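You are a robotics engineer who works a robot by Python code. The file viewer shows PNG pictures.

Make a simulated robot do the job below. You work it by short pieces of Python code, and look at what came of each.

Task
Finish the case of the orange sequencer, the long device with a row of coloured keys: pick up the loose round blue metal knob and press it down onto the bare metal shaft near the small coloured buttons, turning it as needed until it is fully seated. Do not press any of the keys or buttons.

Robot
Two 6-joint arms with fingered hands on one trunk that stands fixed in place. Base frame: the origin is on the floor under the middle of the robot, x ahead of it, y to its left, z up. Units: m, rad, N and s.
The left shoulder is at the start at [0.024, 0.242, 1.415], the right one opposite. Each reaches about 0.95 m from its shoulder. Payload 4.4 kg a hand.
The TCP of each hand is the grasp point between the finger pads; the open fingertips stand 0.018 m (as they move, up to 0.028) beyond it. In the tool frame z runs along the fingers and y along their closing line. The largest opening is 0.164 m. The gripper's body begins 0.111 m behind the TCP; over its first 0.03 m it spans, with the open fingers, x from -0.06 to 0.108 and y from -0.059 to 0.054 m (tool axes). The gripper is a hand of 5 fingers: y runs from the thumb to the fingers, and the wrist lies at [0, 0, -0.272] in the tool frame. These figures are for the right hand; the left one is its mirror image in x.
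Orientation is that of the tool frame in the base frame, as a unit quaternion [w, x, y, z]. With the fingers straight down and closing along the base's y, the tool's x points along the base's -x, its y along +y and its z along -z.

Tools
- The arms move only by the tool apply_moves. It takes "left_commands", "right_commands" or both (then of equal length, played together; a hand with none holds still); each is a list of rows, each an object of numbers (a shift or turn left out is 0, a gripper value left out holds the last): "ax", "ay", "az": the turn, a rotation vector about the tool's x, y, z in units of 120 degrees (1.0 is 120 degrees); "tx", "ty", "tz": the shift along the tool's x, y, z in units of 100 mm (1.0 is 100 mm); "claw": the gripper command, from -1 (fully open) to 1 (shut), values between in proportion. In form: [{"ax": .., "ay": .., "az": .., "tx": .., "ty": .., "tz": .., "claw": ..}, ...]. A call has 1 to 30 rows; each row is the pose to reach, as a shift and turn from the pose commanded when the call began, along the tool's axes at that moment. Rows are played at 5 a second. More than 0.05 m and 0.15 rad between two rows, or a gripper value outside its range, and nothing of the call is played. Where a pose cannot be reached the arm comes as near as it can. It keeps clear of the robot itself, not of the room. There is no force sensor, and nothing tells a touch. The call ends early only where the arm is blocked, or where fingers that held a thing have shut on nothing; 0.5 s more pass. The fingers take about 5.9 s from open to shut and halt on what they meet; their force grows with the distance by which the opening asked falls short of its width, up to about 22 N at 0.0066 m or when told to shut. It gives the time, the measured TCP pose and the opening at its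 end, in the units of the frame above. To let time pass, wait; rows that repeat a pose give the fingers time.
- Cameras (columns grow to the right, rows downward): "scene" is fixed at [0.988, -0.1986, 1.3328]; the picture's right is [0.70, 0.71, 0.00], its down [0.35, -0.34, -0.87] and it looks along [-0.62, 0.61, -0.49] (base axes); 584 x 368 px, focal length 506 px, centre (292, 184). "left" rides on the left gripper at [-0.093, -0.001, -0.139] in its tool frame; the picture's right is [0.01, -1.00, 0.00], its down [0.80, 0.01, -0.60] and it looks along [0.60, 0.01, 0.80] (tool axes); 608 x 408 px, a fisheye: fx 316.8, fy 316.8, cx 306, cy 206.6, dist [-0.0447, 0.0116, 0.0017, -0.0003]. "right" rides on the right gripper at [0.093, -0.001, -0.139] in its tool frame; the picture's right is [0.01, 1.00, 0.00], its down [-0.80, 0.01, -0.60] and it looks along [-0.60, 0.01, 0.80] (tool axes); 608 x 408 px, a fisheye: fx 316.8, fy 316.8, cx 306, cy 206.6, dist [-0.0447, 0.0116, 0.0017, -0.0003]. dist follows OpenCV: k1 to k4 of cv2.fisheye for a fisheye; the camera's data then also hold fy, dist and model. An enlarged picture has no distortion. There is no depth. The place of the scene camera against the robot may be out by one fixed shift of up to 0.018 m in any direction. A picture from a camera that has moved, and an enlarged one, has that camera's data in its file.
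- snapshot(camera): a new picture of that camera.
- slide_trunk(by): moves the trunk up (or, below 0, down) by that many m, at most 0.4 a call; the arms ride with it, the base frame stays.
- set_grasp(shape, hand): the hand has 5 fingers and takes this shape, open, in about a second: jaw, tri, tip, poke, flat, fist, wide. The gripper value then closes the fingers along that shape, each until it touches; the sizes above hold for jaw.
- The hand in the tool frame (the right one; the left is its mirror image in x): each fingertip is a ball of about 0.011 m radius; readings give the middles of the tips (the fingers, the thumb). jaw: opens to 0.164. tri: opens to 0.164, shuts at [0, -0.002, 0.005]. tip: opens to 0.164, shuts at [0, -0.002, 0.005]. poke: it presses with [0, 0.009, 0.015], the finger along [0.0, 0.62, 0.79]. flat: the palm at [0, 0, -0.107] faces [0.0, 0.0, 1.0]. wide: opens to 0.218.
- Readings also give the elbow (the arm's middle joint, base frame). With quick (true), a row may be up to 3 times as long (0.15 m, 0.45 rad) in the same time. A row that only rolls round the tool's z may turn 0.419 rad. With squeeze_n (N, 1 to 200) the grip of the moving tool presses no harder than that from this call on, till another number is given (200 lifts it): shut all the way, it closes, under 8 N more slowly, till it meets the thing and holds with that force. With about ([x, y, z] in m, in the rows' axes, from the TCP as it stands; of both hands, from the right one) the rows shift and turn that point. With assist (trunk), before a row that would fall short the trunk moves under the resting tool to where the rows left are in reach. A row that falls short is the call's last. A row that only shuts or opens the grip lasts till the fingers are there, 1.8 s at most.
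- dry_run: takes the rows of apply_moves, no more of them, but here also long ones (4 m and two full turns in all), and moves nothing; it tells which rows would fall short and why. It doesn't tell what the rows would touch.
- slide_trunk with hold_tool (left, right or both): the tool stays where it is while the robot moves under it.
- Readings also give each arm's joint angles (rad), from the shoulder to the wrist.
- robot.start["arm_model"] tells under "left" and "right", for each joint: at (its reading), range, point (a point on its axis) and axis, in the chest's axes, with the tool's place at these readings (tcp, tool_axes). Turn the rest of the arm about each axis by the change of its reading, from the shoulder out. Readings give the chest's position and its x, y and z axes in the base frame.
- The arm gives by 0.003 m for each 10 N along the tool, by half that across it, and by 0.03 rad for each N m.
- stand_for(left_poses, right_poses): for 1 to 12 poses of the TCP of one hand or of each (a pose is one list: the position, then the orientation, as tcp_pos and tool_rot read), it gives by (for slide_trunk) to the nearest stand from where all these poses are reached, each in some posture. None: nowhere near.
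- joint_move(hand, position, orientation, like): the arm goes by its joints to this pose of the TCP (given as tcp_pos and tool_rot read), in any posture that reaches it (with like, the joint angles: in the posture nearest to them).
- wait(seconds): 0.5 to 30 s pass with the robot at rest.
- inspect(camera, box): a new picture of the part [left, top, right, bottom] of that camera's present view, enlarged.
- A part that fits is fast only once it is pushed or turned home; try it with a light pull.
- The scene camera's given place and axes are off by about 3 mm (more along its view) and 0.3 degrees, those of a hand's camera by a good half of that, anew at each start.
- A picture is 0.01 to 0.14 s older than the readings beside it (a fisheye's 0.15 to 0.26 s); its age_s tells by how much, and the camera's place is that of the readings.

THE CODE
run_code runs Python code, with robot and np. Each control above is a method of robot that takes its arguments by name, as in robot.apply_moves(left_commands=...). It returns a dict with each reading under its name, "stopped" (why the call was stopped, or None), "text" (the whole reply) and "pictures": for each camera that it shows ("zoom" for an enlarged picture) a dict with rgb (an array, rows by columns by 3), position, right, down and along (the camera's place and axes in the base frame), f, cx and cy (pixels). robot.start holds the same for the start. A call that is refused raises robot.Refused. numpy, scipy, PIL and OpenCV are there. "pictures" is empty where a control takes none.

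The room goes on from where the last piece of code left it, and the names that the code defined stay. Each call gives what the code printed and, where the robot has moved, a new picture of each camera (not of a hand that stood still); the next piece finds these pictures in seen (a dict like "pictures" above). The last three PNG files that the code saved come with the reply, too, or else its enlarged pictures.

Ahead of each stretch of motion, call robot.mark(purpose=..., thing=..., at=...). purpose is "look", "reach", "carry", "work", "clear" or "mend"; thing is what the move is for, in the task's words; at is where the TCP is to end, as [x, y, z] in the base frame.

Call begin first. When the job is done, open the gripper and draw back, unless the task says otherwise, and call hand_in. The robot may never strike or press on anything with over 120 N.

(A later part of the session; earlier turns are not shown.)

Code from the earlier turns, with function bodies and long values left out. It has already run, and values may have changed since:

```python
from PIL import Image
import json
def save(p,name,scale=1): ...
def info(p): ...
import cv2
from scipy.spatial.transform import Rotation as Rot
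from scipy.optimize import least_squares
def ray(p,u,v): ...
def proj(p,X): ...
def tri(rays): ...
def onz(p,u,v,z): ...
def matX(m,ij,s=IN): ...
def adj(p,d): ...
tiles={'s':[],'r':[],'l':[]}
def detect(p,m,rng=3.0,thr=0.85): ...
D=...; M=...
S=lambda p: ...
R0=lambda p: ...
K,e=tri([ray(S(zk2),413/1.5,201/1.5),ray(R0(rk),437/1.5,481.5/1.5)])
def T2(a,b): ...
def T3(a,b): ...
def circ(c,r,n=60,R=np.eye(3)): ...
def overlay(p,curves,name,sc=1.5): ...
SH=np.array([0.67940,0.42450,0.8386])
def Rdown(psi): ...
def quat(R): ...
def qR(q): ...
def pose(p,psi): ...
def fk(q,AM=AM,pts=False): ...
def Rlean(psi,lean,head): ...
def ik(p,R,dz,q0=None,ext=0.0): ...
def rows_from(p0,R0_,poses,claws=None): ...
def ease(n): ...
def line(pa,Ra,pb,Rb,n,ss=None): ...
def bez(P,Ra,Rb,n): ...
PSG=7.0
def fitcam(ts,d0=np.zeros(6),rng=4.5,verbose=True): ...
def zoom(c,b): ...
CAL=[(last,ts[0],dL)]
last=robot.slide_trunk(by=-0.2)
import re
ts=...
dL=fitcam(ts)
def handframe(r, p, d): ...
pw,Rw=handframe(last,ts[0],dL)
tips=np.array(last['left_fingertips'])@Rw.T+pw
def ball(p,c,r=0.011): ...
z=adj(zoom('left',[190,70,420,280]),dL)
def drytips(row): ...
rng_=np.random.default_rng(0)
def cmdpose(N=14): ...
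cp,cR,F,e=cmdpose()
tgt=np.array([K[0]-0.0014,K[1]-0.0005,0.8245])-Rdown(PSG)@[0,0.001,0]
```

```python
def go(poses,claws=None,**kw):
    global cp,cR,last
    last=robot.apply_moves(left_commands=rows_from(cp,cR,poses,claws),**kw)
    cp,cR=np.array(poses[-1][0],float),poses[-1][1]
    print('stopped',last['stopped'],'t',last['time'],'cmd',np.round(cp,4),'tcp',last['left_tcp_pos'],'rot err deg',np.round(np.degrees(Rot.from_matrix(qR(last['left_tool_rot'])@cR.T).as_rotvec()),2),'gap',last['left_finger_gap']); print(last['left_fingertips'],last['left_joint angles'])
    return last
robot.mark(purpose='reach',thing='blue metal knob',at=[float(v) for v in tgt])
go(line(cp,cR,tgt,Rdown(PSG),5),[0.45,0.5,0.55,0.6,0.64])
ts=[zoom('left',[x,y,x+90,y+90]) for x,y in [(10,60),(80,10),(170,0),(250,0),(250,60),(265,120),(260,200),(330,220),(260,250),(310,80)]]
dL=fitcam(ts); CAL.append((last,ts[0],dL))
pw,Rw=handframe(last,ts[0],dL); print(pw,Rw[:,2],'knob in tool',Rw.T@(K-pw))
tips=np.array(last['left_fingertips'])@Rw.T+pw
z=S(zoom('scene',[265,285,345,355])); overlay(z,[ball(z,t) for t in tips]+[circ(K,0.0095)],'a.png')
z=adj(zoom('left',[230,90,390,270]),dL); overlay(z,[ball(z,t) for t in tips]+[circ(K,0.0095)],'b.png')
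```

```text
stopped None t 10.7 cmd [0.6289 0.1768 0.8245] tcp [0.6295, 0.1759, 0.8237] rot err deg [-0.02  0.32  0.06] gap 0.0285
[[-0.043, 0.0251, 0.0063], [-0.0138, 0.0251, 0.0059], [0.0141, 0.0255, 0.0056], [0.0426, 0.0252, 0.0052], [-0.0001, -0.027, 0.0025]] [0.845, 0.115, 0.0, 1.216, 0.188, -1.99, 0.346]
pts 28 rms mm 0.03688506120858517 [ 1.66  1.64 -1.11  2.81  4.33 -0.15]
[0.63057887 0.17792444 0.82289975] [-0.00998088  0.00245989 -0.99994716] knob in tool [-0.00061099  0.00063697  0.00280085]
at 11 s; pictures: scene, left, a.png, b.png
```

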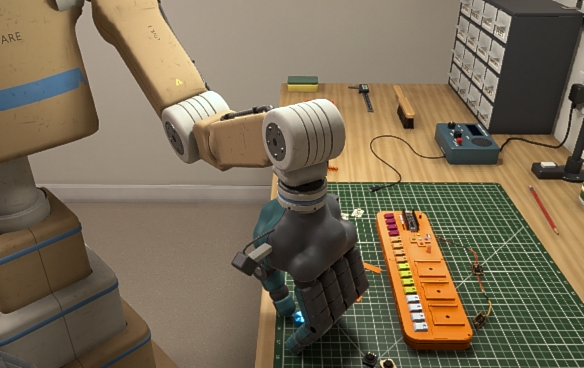

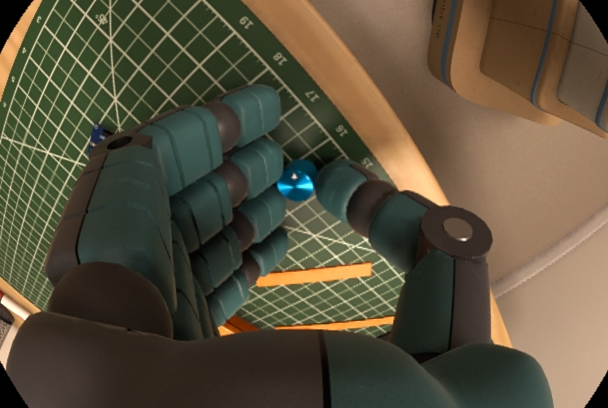

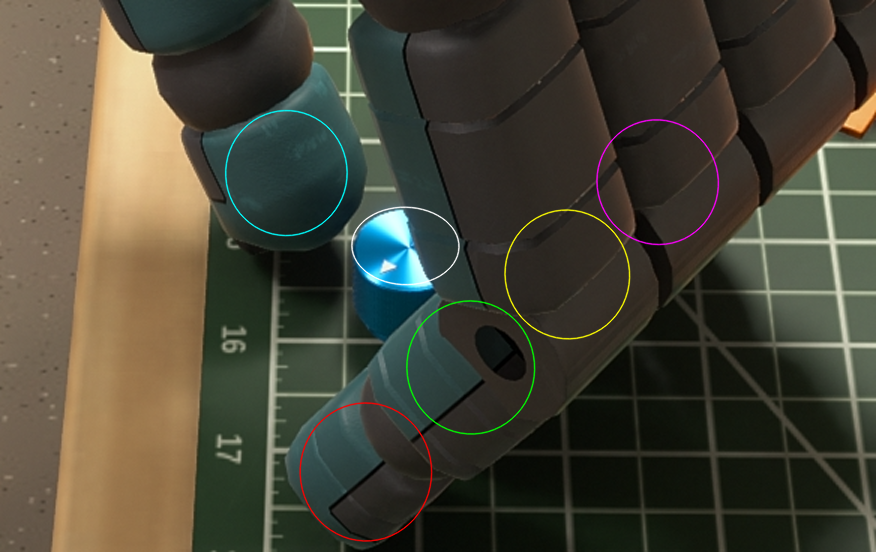

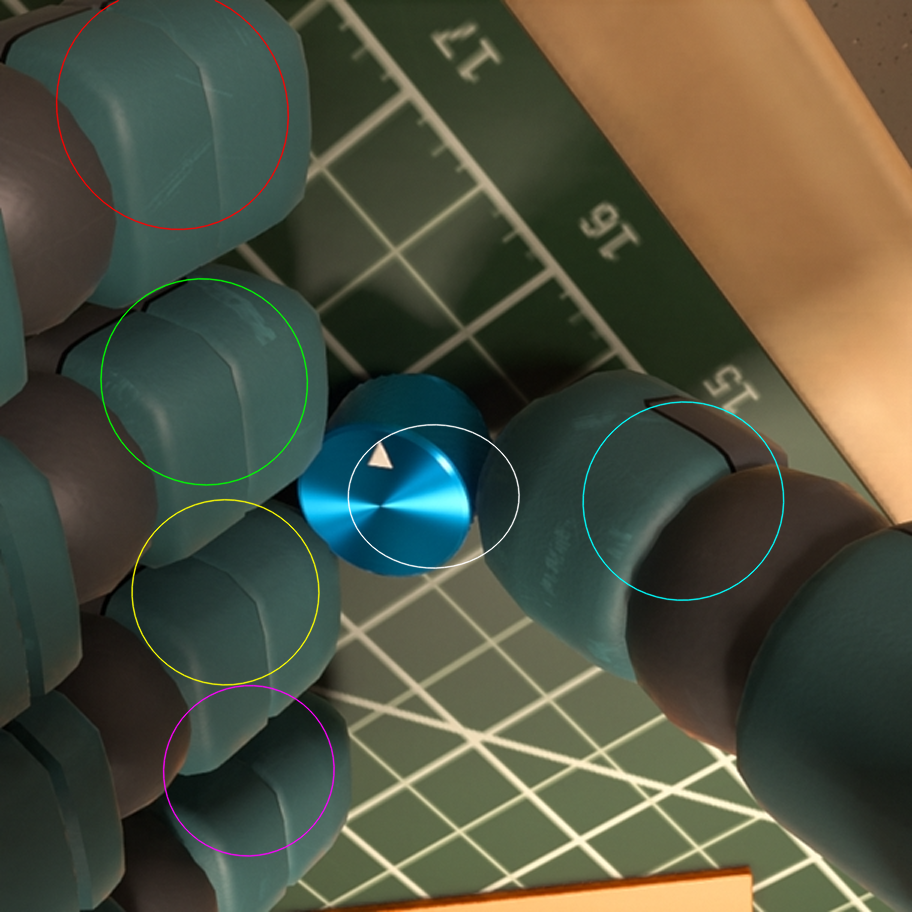

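```python
r=robot.snapshot(camera='left'); print(r['text'])
z1=S(zoom('scene',[275,298,325,340])); overlay(z1,[ball(z1,t) for t in tips]+[circ(K,0.0095)],'a.png')
z2=adj(zoom('left',[255,130,365,230]),dL); overlay(z2,[ball(z2,t) for t in tips]+[circ(K,0.0095)],'b.png')
Image.fromarray(np.vstack([np.hstack([cv2.resize(t['rgb'],(300,300)) for t in ts[:5]]),np.hstack([cv2.resize(t['rgb'],(300,300)) for t in ts[5:]])])).save('c.png')
```

```text
taken
at 11 s; pictures: a.png, b.png, c.png
```

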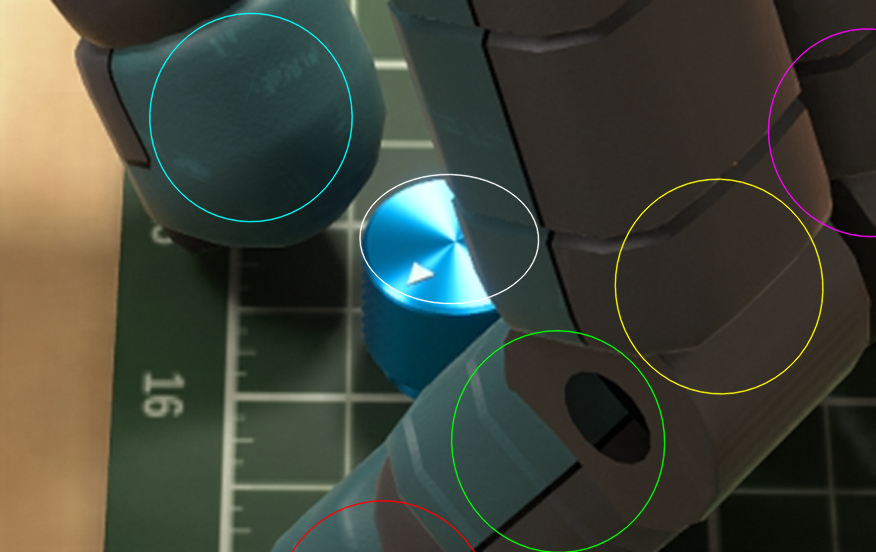

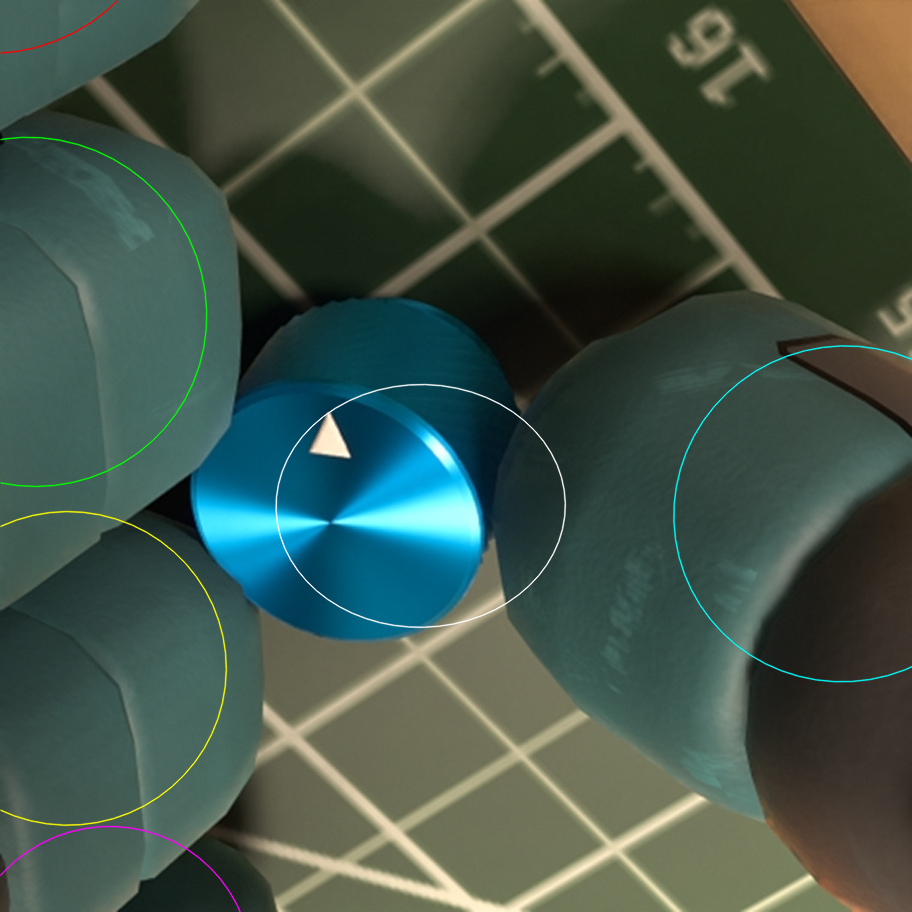

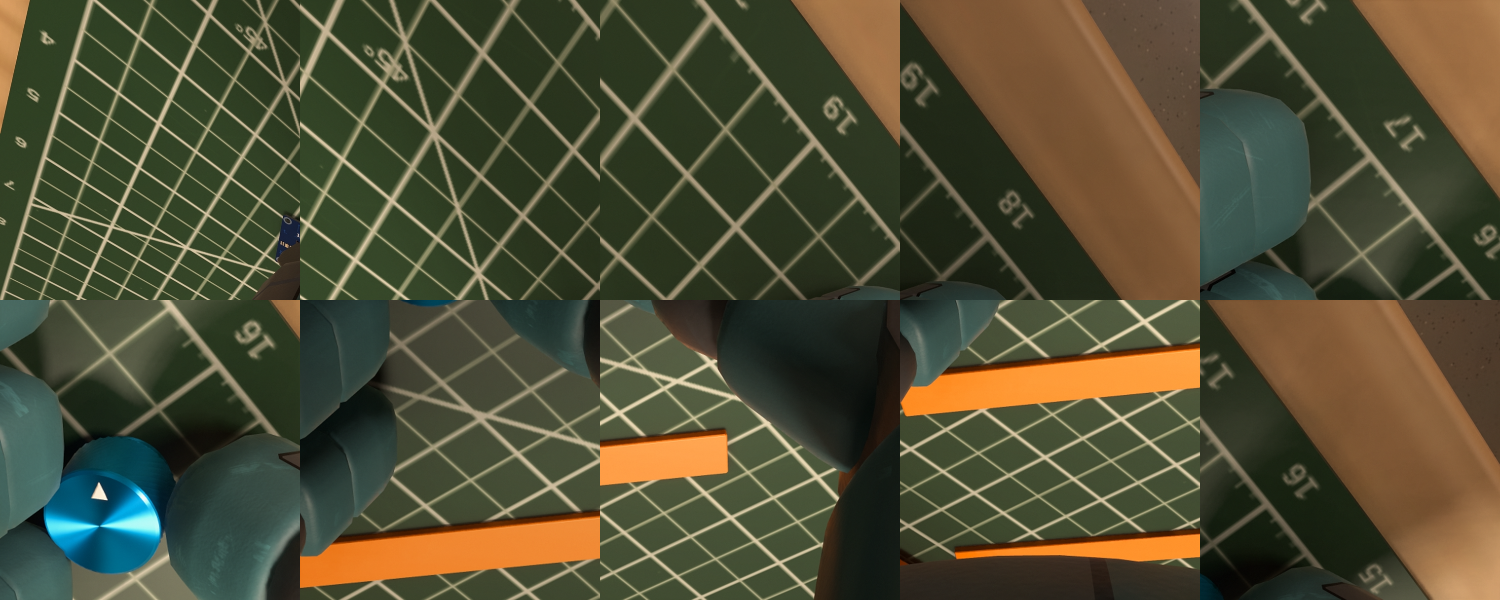

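```python
last=robot.wait(seconds=0.5); print(last['text'])
z1=S(zoom('scene',[275,298,325,340])); overlay(z1,[ball(z1,t) for t in tips]+[circ(K,0.0095)],'a.png')
z2=adj(zoom('left',[255,130,365,230]),dL); overlay(z2,[ball(z2,t) for t in tips]+[circ(K,0.0095)],'b.png')
print(z1['age_s'],z2['age_s'])
```

```text
time: 11.2
left_tcp_pos: [0.6294, 0.1759, 0.8234]
left_tool_rot: [-0.002, 0.662, 0.749, -0.002]
left_finger_gap: 0.0294
left_shape: tri
left_fingertips: [[-0.0429, 0.0257, 0.0065], [-0.0138, 0.0265, 0.0068], [0.0139, 0.0261, 0.0067], [0.0427, 0.0257, 0.0074], [0.0002, -0.0294, 0.0032]]
left_joint angles: [0.846, 0.115, 0.0, 1.213, 0.188, -1.99, 0.346]
left_elbow: [0.3189, 0.2402, 0.9952]
right_tcp_pos: [0.607, -0.2207, 0.8508]
right_tool_rot: [0.105, 0.0, 0.994, 0.001]
right_finger_gap: 0.1639
right_shape: jaw
right_fingertips: [[0.0423, 0.0927, 0.0068], [0.0139, 0.0924, 0.0073], [-0.014, 0.093, 0.0074], [-0.0431, 0.0922, 0.0067], [-0.0002, -0.0963, 0.0035]]
right_joint angles: [0.651, 0.182, 0.0, 1.625, 0.202, -2.002, -1.363]
right_elbow: [0.2673, -0.2773, 0.9514]
trunk travel left (down, up): [-0.467, 0.275]
chest position: [0.0171, -0.0009, 1.2158]
chest axes: [[0.9993, 0.0, -0.0364], [0.0, 1.0, 0.0003], [0.0364, -0.0003, 0.9993]]
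0.02 0.239
at 11 s; pictures: scene, a.png, b.png
```

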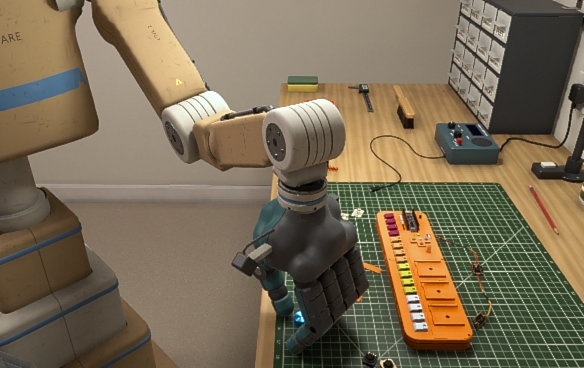

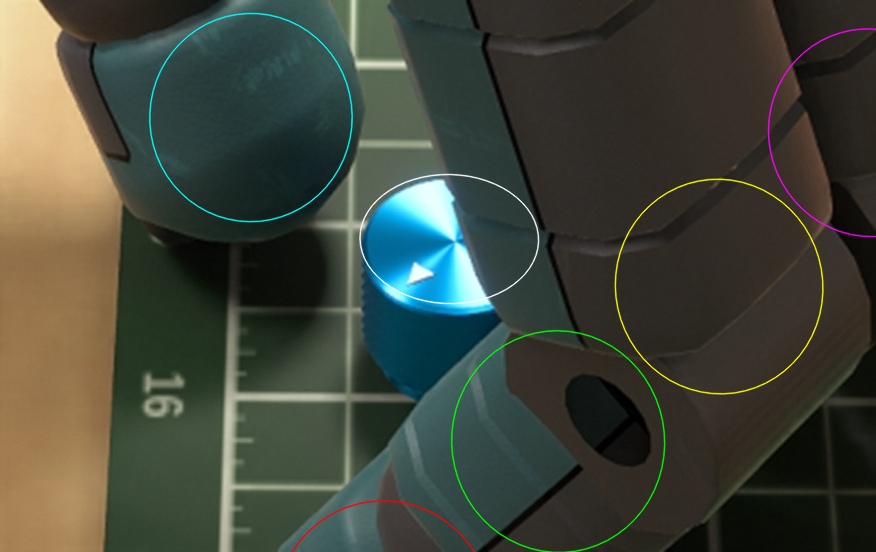

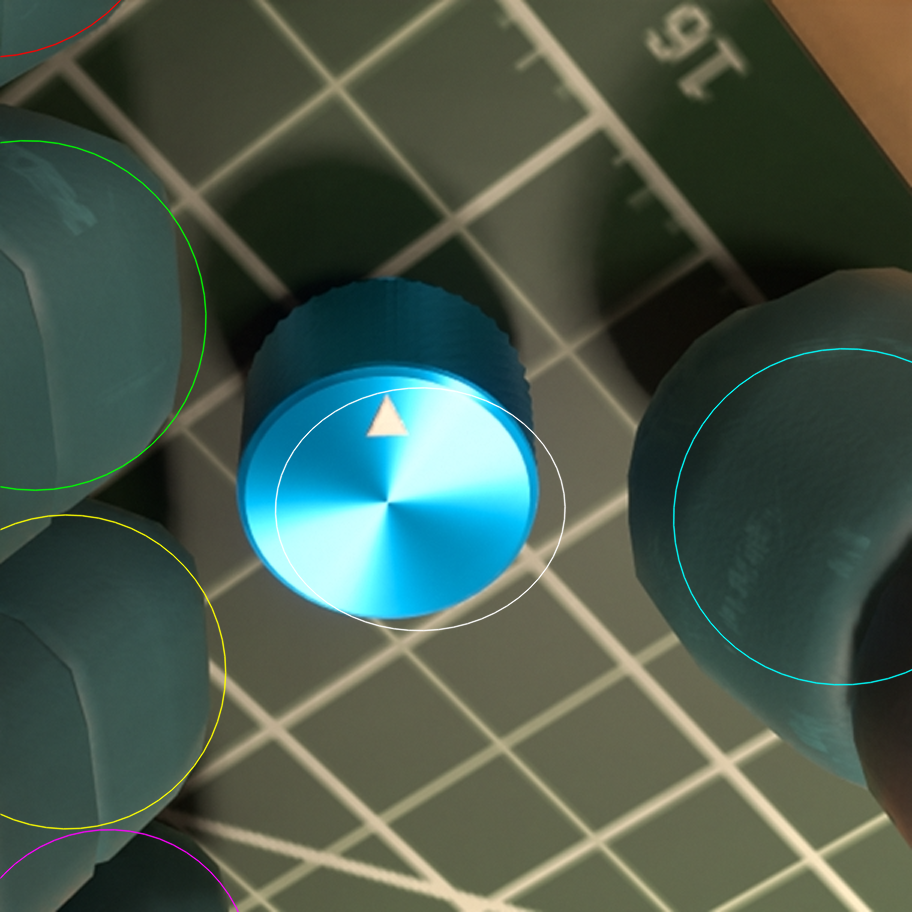

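```python
ts=[zoom('left',[x,y,x+90,y+90]) for x,y in [(10,60),(80,10),(170,0),(250,60),(265,120),(270,200),(330,230),(260,250)]]
dL=fitcam(ts); CAL[-1]=(last,ts[0],dL)
pw,Rw=handframe(last,ts[0],dL)
z2=adj(zoom('left',[255,130,365,230]),dL)
K2,e=tri([ray(z1,458/1.5,241/1.5),ray(z2,388/1.5,502/1.5)]); print(K2,e,'tool',Rw.T@(K2-pw),pw)
d=onz(z2,387/1.5,394/1.5,K2[2])-K2; print(np.degrees(np.arctan2(d[1],d[0])))
fa=S(zoom('scene',[284,322,324,360])); save(fa,'a.png',2)
fb=adj(zoom('left',[185,70,295,170]),dL); save(fb,'b.png',1.5)
print(fa['rgb'].shape)
```

```text
pts 33 rms mm 0.036117919930339935 [-0.    1.48  0.33  2.55  1.9  -0.12]
[0.63204607 0.17781078 0.81979804] [0.00014175718096323504, 0.00014175718096301514] tool [-0.00028804  0.00291525  0.00416619] [0.62914904 0.17772961 0.82398606]
-83.94883374688828
(368, 584, 3)
at 11 s; pictures: a.png, b.png
```

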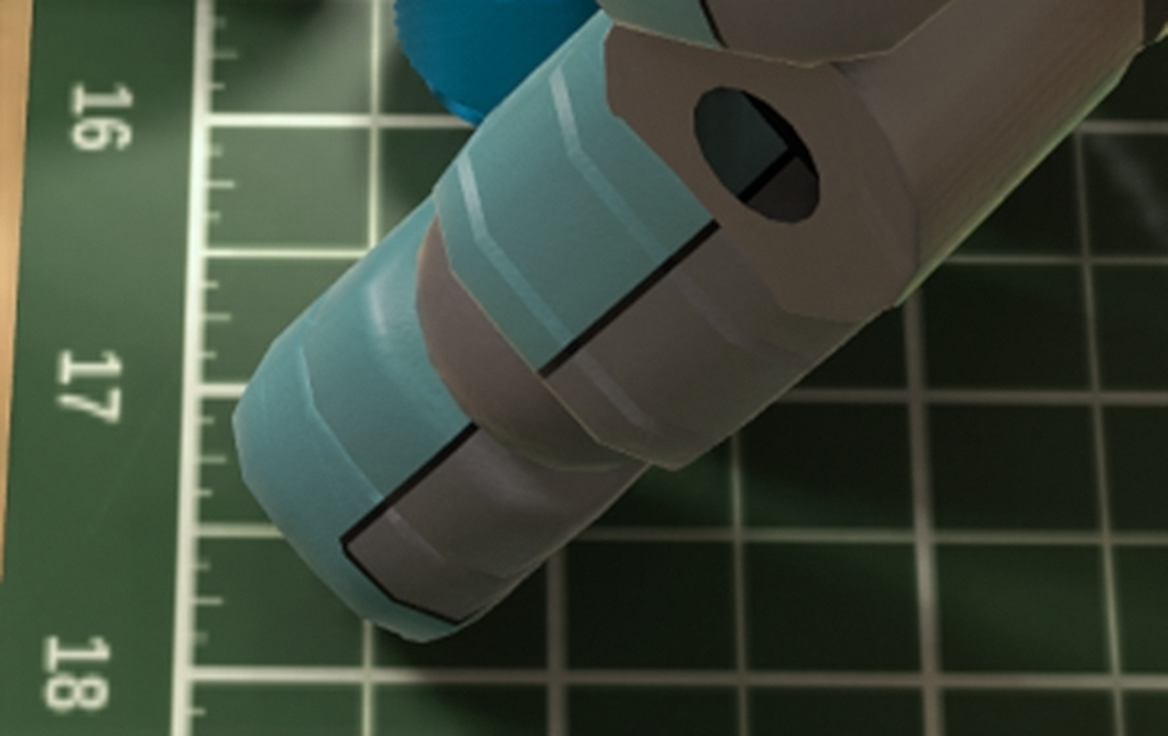

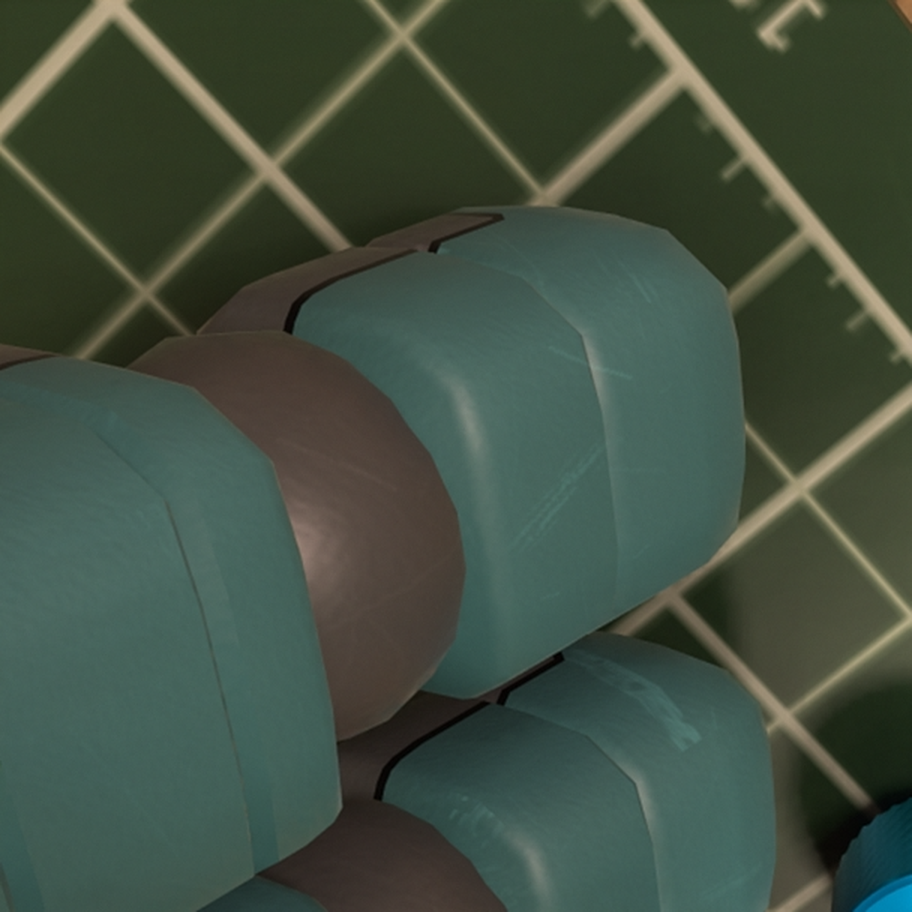

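```python
for n,a,b in [('nail corner',(342,542),(503,216)),('groove1',(302,345),(582,335)),('groove2',(314,405),(530,283)),('groove/black',(388,505),(425,250)),('tip corner',(235,420),(728,290))]:
    X,e=tri([ray(fa,a[0]/2,a[1]/2),ray(fb,b[0]/1.5,b[1]/1.5)]); print(n,np.round(X,4),round(e[0]*1000,2),np.round(Rw.T@(X-pw)*1000,1))
def onplane(p,u,v,P,n):
    o,d=ray(p,u,v); return o+d*((P-o)@n)/(d@n)
for n,a,xs in [('bottom',(420,641),(-0.052,-0.050,-0.048)),('tip',(235,420),(-0.052,-0.050,-0.048))]:
    for x in xs:
        X=onplane(fa,a[0]/2,a[1]/2,pw+Rw[:,0]*x,Rw[:,0]); print(n,x,np.round(X,4),np.round(Rw.T@(X-pw)*1000,1))
```

```text
nail corner [0.6649 0.1262 0.8192] 0.08 [-55.6  29.2   4.4]
groove1 [0.6585 0.1288 0.8309] 0.04 [-52.1  23.1  -7.2]
groove2 [0.6617 0.1268 0.8292] 0.0 [-54.5  26.   -5.6]
groove/black [0.6684 0.127  0.8249] 0.08 [-55.2  32.8  -1.3]
tip corner [0.6513 0.1294 0.8179] 0.03 [-50.8  16.1   5.9]
bottom -0.052 [0.6684 0.1302 0.8094] [-52.   33.2  14.2]
bottom -0.05 [0.6666 0.132  0.8065] [-50.   31.6  17.1]
bottom -0.048 [0.6647 0.1338 0.8036] [-48.   30.1  20. ]
tip -0.052 [0.6525 0.1282 0.8196] [-52.   17.1   4.1]
tip -0.05 [0.6506 0.13   0.8167] [-50.   15.5   7. ]
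tip -0.048 [0.6487 0.1318 0.8139] [-48.   13.8   9.8]
at 11 s; pictures: none, as the robot has not moved
```

```python
tgt=cp+cR@[-0.0003,0.0012,0.0025]
Rg=Rot.from_rotvec([0,-0.005,0]).as_matrix()@cR
robot.mark(purpose='reach',thing='blue metal knob',at=[float(v) for v in tgt])
go(line(cp,cR,tgt,Rg,2)+[(tgt,Rg)],[None,None,1.0],squeeze_n=6)
def look(tl,sbox,lbox=[255,130,365,230]):
    global dL,pw,Rw,z1,z2
    ts=[zoom('left',[x,y,x+w,y+w]) for x,y,w in tl]
    dL=fitcam(ts,dL); pw,Rw=handframe(last,ts[0],dL); print('hand in world',np.round(pw,4),np.round(Rw[:,2],4))
    z1=S(zoom('scene',sbox)); z2=adj(zoom('left',lbox),dL); save(z1,'a.png',1.5); save(z2,'b.png',1.5)
TL=[(x,y,90) for x,y in [(10,60),(80,10),(170,0),(250,60),(265,120),(270,200),(330,230),(260,250)]]
look(TL,[275,298,325,340])
```

```text
stopped None t 13.5 cmd [0.6301 0.1766 0.822 ] tcp [0.6307, 0.1771, 0.8229] rot err deg [-0.    0.29  0.06] gap 0.0106
[[-0.0423, 0.0114, 0.0073], [-0.0138, 0.0121, 0.0072], [0.0136, 0.0117, 0.0071], [0.0431, 0.0119, 0.007], [0.0001, -0.0237, 0.0031]] [0.846, 0.115, 0.0, 1.21, 0.187, -1.981, 0.344]
pts 30 rms mm 0.035580225892073776 [ 0.85  2.51 -0.56  1.79  1.72 -0.76]
hand in world [0.6314 0.1799 0.8225] [-0.0017  0.0018 -1.    ]
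at 14 s; pictures: scene, left, a.png, b.png
```

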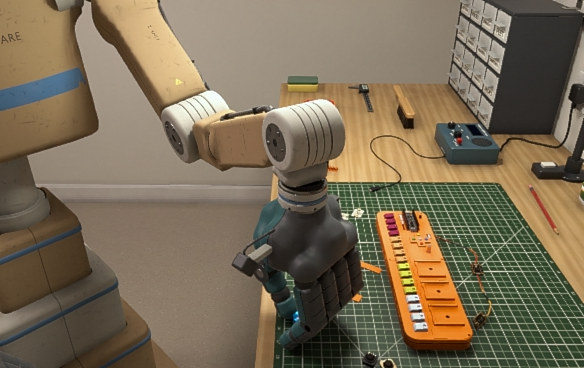

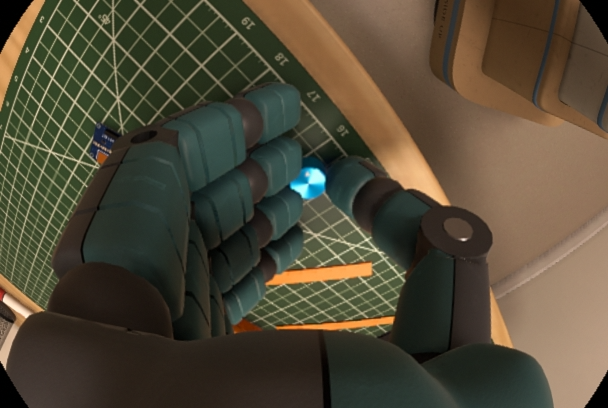

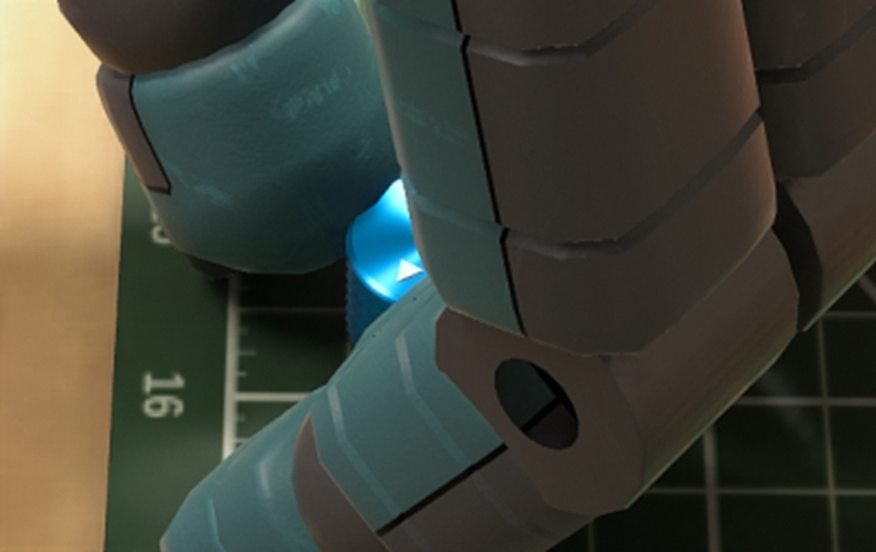

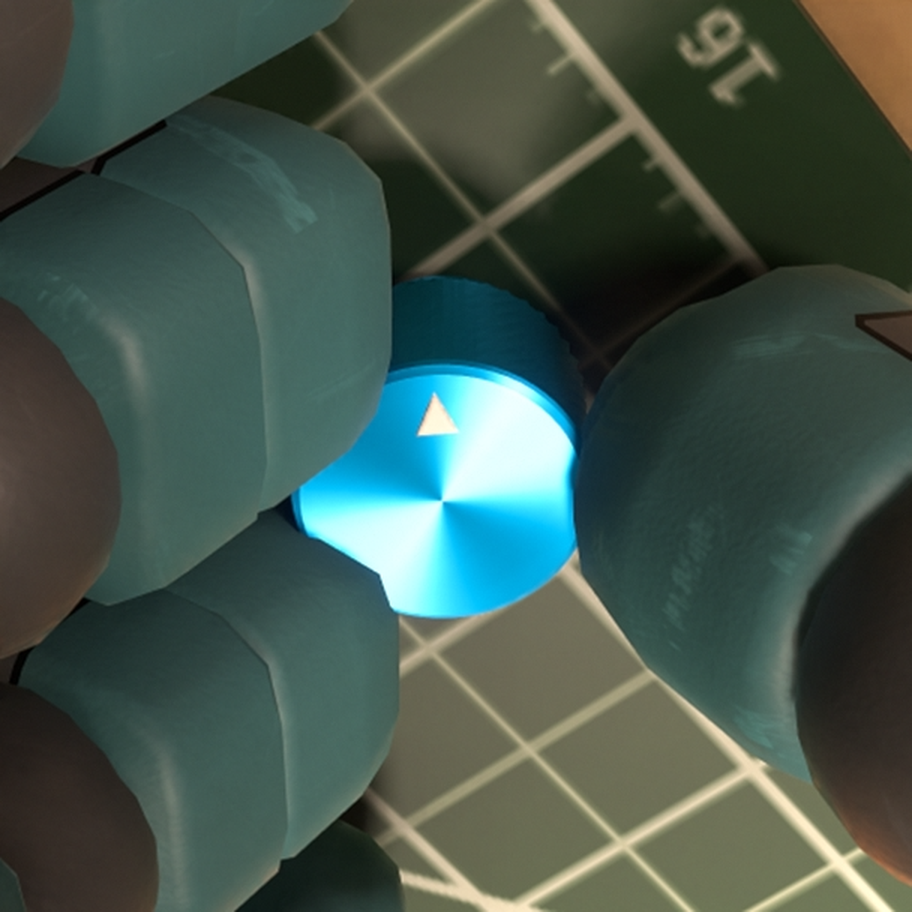

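```python
CAL.append((last,adj(z2,np.r_[-dL[:3],-dL[3:]]),dL))
def camR(p): return np.array([p['right'],p['down'],p['along']]).T
cts=[];cRs=[]
for r,p,d in [(robot.start,tiles['l'][0],D['l'])]+CAL:
    R=qR(r['left_tool_rot']); ct=R.T@(np.array(p['position'])-r['left_tcp_pos']); cts.append(ct); cRs.append(R.T@camR(p))
    print(np.round(ct*1000,1),np.round(np.degrees(Rot.from_matrix(cRs[-1]@cRs[0].T).as_rotvec()),2),np.round(adj(p,d)['position'],4))
CT=np.mean(cts,0);CRt=Rot.from_matrix(cRs).mean().as_matrix()
def hand_from_cam(q):
    R=camR(q)@CRt.T; return np.array(q['position'])-R@CT,R
for r,p,d in CAL:
    a,b=hand_from_cam(adj(p,d)); print(np.round(a,4),np.round(b[:,2],4),r['left_tcp_pos'])
pw,Rw=hand_from_cam(z2)
P,e=tri([ray(z1,396/1.5,283/1.5),ray(z2,435/1.5,393/1.5)]); print('pointer',P,e)
K3=onz(z2,442/1.5,501/1.5,K[2]); d=onz(z2,435/1.5,393/1.5,K[2])-K3; print(K3,Rw.T@(K3-pw),np.degrees(np.arctan2(d[1],d[0])),np.linalg.norm(d))
overlay(z2,[circ(K3,0.0093),circ(K3-[0,0,0.0007],0.01),circ(K3-[0,0,0.0125],0.01)],'b.png')
```

```text
[ -94.    -0.2 -139.2] [ 0. -0. -0.] [0.5134 0.4497 1.1518]
[ -93.8   -0.5 -139.4] [-0.01  0.13 -0.07] [0.644  0.0861 1.1966]
[ -92.    -1.2 -139.5] [ 0.17  0.06 -0.21] [0.6451 0.0872 0.9806]
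[ -91.8   -0.6 -137.4] [ 0.03 -0.01 -0.04] [0.6409 0.0863 0.9611]
[ -94.    -1.3 -138.7] [-0.03  0.03 -0.02] [0.6418 0.0862 0.961 ]
[0.6336 0.1789 1.058 ] [ 6.000e-04  2.600e-03 -9.999e-01] [0.6336, 0.1762, 1.0591]
[0.6312 0.1797 0.8421] [-2.410e-02 -2.000e-04 -9.998e-01] [0.6311, 0.1763, 0.8444]
[0.6292 0.179  0.8225] [-0.0074  0.0014 -1.    ] [0.6294, 0.1759, 0.8234]
[0.6312 0.179  0.8224] [-7.0e-04  1.6e-03 -1.0e+00] [0.6307, 0.1771, 0.8229]
pointer [0.63188595 0.16880413 0.82000554] [7.359090871829974e-06, 7.359090871748086e-06]
[0.63051977 0.17688581 0.82009069] [-0.00197371 -0.00093713  0.00226644] -80.40490204389033 0.008238407848980651
at 14 s; pictures: b.png
```

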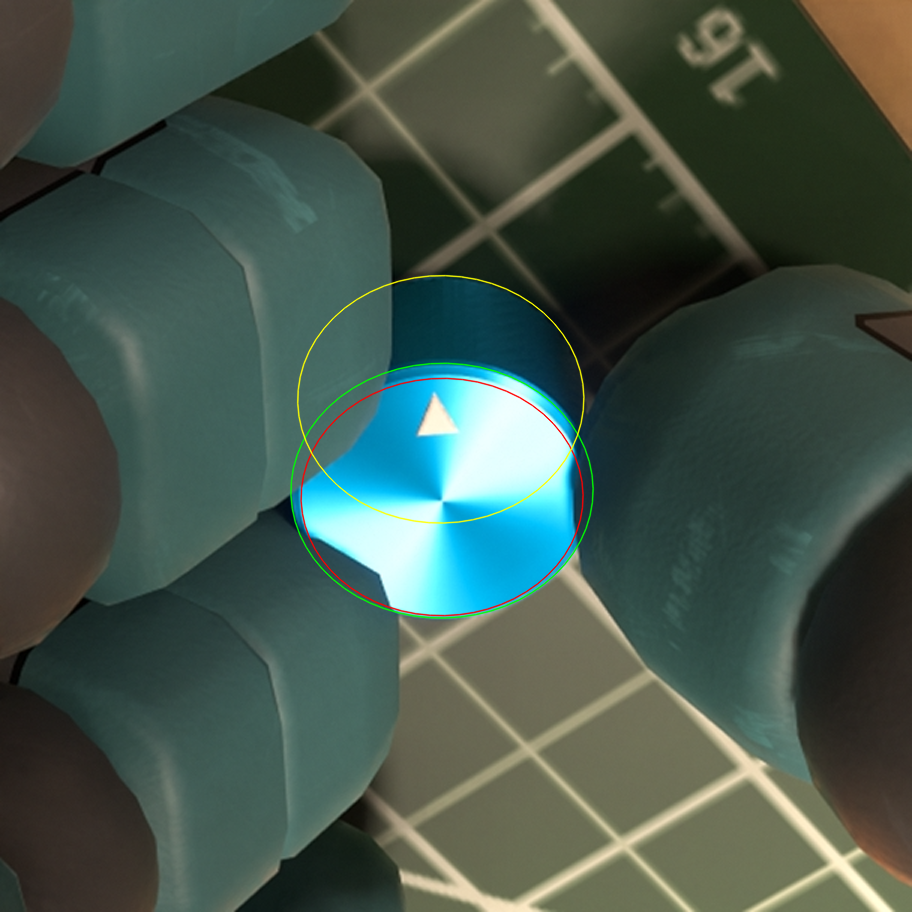

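```python
robot.mark(purpose='carry',thing='blue metal knob',at=[float(SH[0]),float(SH[1]),0.866])
p1=cp+[0.003,0.015,0.05]
go([(cp+[0,0,0.001],cR),(cp+[0,0,0.003],cR)]+bez([cp+[0,0,0.003],cp+[0,0,0.035],p1],cR,Rdown(PSG+3),5),[1.0]*7,squeeze_n=14)
look([(x,y,90) for x,y in [(10,60),(80,10),(170,0),(280,50),(300,90),(300,200),(330,230),(260,250)]],[275,268,335,318])
```

```text
stopped None t 15.0 cmd [0.6331 0.1916 0.872 ] tcp [0.6327, 0.18, 0.847] rot err deg [ 0.1  -0.24 -1.97] gap 0.009
[[-0.0423, 0.0114, 0.0073], [-0.0138, 0.0121, 0.0072], [0.0136, 0.0117, 0.0071], [0.0431, 0.0119, 0.007], [0.0004, -0.0221, 0.003]] [0.874, 0.133, 0.0, 1.236, 0.206, -2.03, 0.372]
pts 42 rms mm 0.03886906240586689 [ 0.38  3.33 -1.35  1.5   1.87 -0.84]
hand in world [0.6329 0.1836 0.8458] [ 0.0023  0.0032 -1.    ]
at 15 s; pictures: scene, left, a.png, b.png
```

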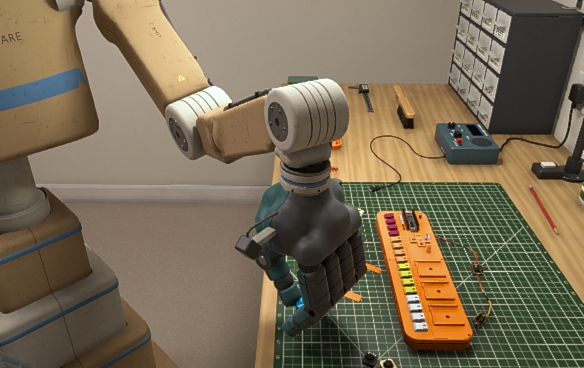

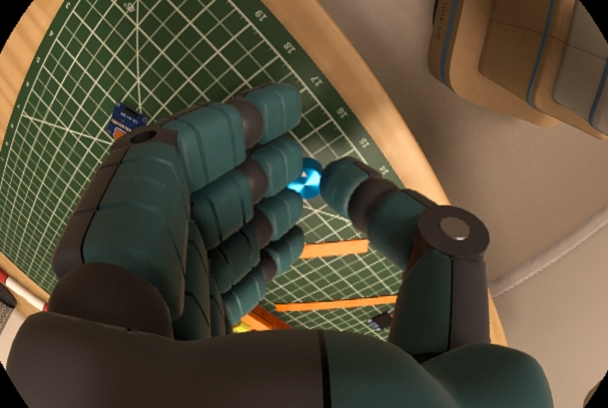

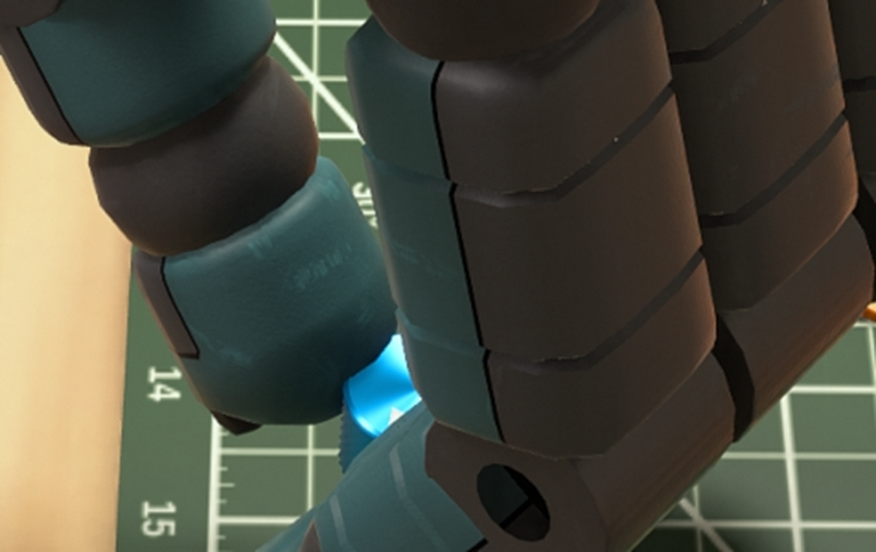

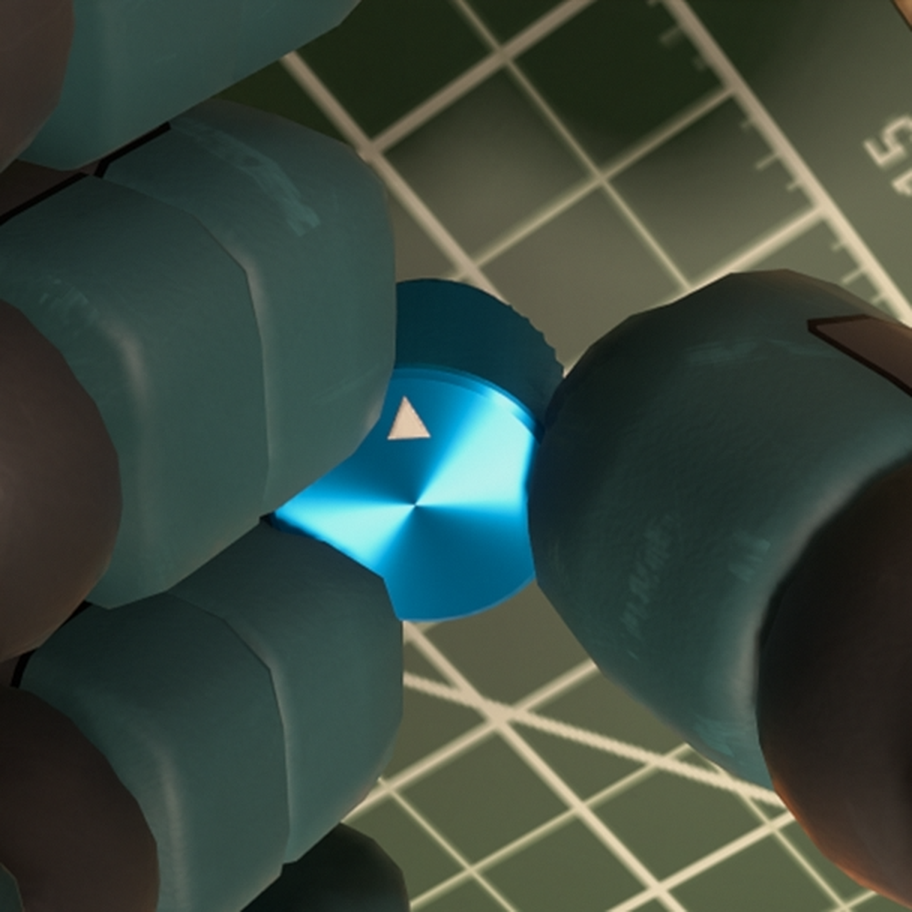

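```python
print(last['text'])
zA=(z1,z2)
cp,cR,F,e=cmdpose(); print(cp,cR,F)
PSA=PSG+(-44.4+79.5)
for lean in (0,3,6):
    P=bez([cp,[0.665,0.21,0.875],[0.675,0.36,0.91],[SH[0]-0.001,SH[1]-0.001,0.872]],cR,Rdown(PSA),14)
    P=[(p,Rot.from_rotvec([0,-np.radians(lean)*np.sin(np.pi*s)**0.7 if s<0.9999 else 0,0]).as_matrix()@R) for (p,R),s in zip(P,ease(14))]
    print(lean,robot.dry_run(left_commands=rows_from(cp,cR,P))['text'])
print(np.round([p for p,R in P],3))
import os; print(sorted(os.listdir('.'))[-70:])
```

```text
time: 15.0
left_tcp_pos: [0.6327, 0.18, 0.847]
left_tool_rot: [0.001, 0.656, 0.755, 0.002]
left_finger_gap: 0.009
left_shape: tri
left_fingertips: [[-0.0423, 0.0114, 0.0073], [-0.0138, 0.0121, 0.0072], [0.0136, 0.0117, 0.0071], [0.0431, 0.0119, 0.007], [0.0004, -0.0221, 0.003]]
left_joint angles: [0.874, 0.133, 0.0, 1.236, 0.206, -2.03, 0.372]
left_elbow: [0.3257, 0.2439, 1.0048]
left hand out of reach, approached as far as the arm can: row 5 (row 5: joint 5 at its end (1 is at the shoulder); short by 0.011 m and 0.017 rad)
right_tcp_pos: [0.6072, -0.2209, 0.8508]
right_tool_rot: [0.104, 0.0, 0.995, 0.001]
right_finger_gap: 0.1639
right_shape: jaw
right_fingertips: [[0.0423, 0.0927, 0.0068], [0.0139, 0.0924, 0.0073], [-0.014, 0.093, 0.0074], [-0.0431, 0.0922, 0.0067], [-0.0002, -0.0963, 0.0035]]
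right_joint angles: [0.653, 0.182, 0.0, 1.623, 0.204, -2.002, -1.363]
right_elbow: [0.2691, -0.2751, 0.9487]
left joints allow a turn about the tool's z of: [3.316, -2.618]
trunk travel left (down, up): [-0.467, 0.275]
chest position: [0.0171, -0.0008, 1.2158]
chest axes: [[0.9993, 0.0, -0.0365], [0.0, 1.0, 0.0002], [0.0365, -0.0002, 0.9993]]
[0.63253799 0.17899381 0.84778966] [[-1.42926056e-01  9.89726244e-01  3.75569605e-03]
 [ 9.89732671e-01  1.42929435e-01 -6.45815974e-04]
 [-1.17598053e-03  3.62483115e-03 -9.99992739e-01]] [[-4.30412410e-02  1.19582405e-02  6.92062505e-03]
 [-1.40238992e-02  1.18965626e-02  6.97667667e-03]
 [ 1.39367750e-02  1.20093583e-02  6.92173527e-03]
 [ 4.30202443e-02  1.20594219e-02  6.95336246e-03]
 [-1.18500169e-06 -2.19024574e-02  2.89848671e-03]]
0 every row is in reach
left fingertips at the last pose, as now bent (base frame): [[0.716, 0.4, 0.865], [0.697, 0.421, 0.865], [0.678, 0.442, 0.865], [0.658, 0.463, 0.865], [0.662, 0.409, 0.869]]
3 every row is in reach
left fingertips at the last pose, as now bent (base frame): [[0.716, 0.4, 0.865], [0.697, 0.421, 0.865], [0.678, 0.442, 0.865], [0.658, 0.463, 0.865], [0.662, 0.409, 0.869]]
6 every row is in reach
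left fingertips at the last pose, as now bent (base frame): [[0.716, 0.4, 0.865], [0.697, 0.421, 0.865], [0.678, 0.442, 0.865], [0.658, 0.463, 0.865], [0.662, 0.409, 0.869]]
[[0.637 0.184 0.851]
 [0.642 0.192 0.856]
 [0.647 0.203 0.862]
 [0.652 0.219 0.868]
 [0.658 0.24  0.874]
 [0.662 0.263 0.88 ]
 [0.666 0.289 0.884]
 [0.67  0.316 0.887]
 [0.672 0.341 0.889]
 [0.675 0.365 0.888]
 [0.676 0.386 0.885]
 [0.677 0.402 0.881]
 [0.678 0.415 0.877]
 [0.678 0.424 0.872]]
['.link', '.mark', '.new', '.shown', 'a.png', 'b.png', 'c.png', 'now.json', 'pics', 'printed.txt']
at 15 s; pictures: scene
```

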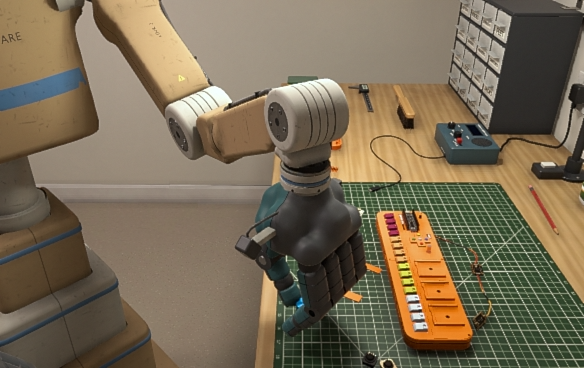

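```python
from scipy.ndimage import map_coordinates, gaussian_filter
# knob frame: origin top centre, z up, x to the pointer
def Rk(v): return Rot.from_rotvec([v[3],v[4],0]).as_matrix()@Rot.from_rotvec([0,0,v[5]]).as_matrix()
def edgepts(p,seeds,sc=1.5,w=6,step=6):
    # refine a hand-drawn polyline (in scaled picture) to the strongest colour edge
    im=gaussian_filter(p['rgb'].astype(float),(0.8,0.8,0)); s=np.array(seeds,float)/sc
    from scipy.interpolate import splprep,splev
    tck,u=splprep(s.T,s=0,k=min(2,len(s)-1)); Ln=np.linalg.norm(np.diff(s,axis=0),axis=1).sum()
    uu=np.linspace(0,1,max(3,int(Ln/step*2))); P=np.array(splev(uu,tck)).T; T=np.array(splev(uu,tck,der=1)).T; T/=np.linalg.norm(T,axis=1)[:,None]
    out=[];t=np.arange(-w,w+.01,0.1)
    for q,tt in zip(P,T):
        n=np.array([-tt[1],tt[0]]); xy=q+t[:,None]*n-0.5
        pr=np.stack([map_coordinates(im[...,c],[xy[:,1],xy[:,0]],order=3,prefilter=False) for c in range(3)],1)
        g=np.linalg.norm(np.gradient(pr,axis=0),axis=1); out.append(q+t[g.argmax()]*n)
    return np.array(out)
def curve_res(p,pts,C):
    uv=proj(p,C); d=np.linalg.norm(pts[:,None]-uv[None,:-1],axis=2); i=d.argmin(1)
    t=uv[i+1]-uv[(i-1)%(len(uv)-1)]; t/=np.linalg.norm(t,axis=1)[:,None]; e=pts-uv[i]
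    return e[:,0]*t[:,1]-e[:,1]*t[:,0]
def kc(v,r,z,n=361): R=Rk(v); return circ(v[:3]+R[:,2]*z,r,n,R)
big=adj(zoom('left',[278,150,332,204]),dL); save(big,'b.png',1.5)
print(len(os.listdir('pics')),sorted(os.listdir('pics'))[-75:])
```

```text
318 ['164_zoom.png', '165_zoom.json', '165_zoom.png', '166_zoom.json', '166_zoom.png', '167_zoom.json', '167_zoom.png', '168_zoom.json', '168_zoom.png', '169_zoom.json', '169_zoom.png', '170_zoom.json', '170_zoom.png', '171_zoom.json', '171_zoom.png', '173_zoom.json', '173_zoom.png', '174_zoom.json', '174_zoom.png', '175_zoom.json', '175_zoom.png', '176_zoom.json', '176_zoom.png', '177_zoom.json', '177_zoom.png', '178_zoom.json', '178_zoom.png', '179_zoom.json', '179_zoom.png', '180_zoom.json', '180_zoom.png', '181_zoom.json', '181_zoom.png', '182_zoom.json', '182_zoom.png', '183_left.json', '183_left.png', '183_right.json', '183_right.png', '183_scene.json', '183_scene.png', '185_zoom.json', '185_zoom.png', '186_zoom.json', '186_zoom.png', '187_zoom.json', '187_zoom.png', '188_zoom.json', '188_zoom.png', '189_zoom.json', '189_zoom.png', '190_zoom.json', '190_zoom.png', '191_zoom.json', '191_zoom.png', '192_zoom.json', '192_zoom.png', '193_zoom.json', '193_zoom.png', '194_zoom.json', '194_zoom.png', '195_left.json', '195_left.png', '195_right.json', '195_right.png', '195_scene.json', '195_scene.png', '213_left.json', '213_left.png', '213_right.json', '213_right.png', '213_scene.json', '213_scene.png', '214_zoom.json', '214_zoom.png']
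at 15 s; pictures: b.png
```

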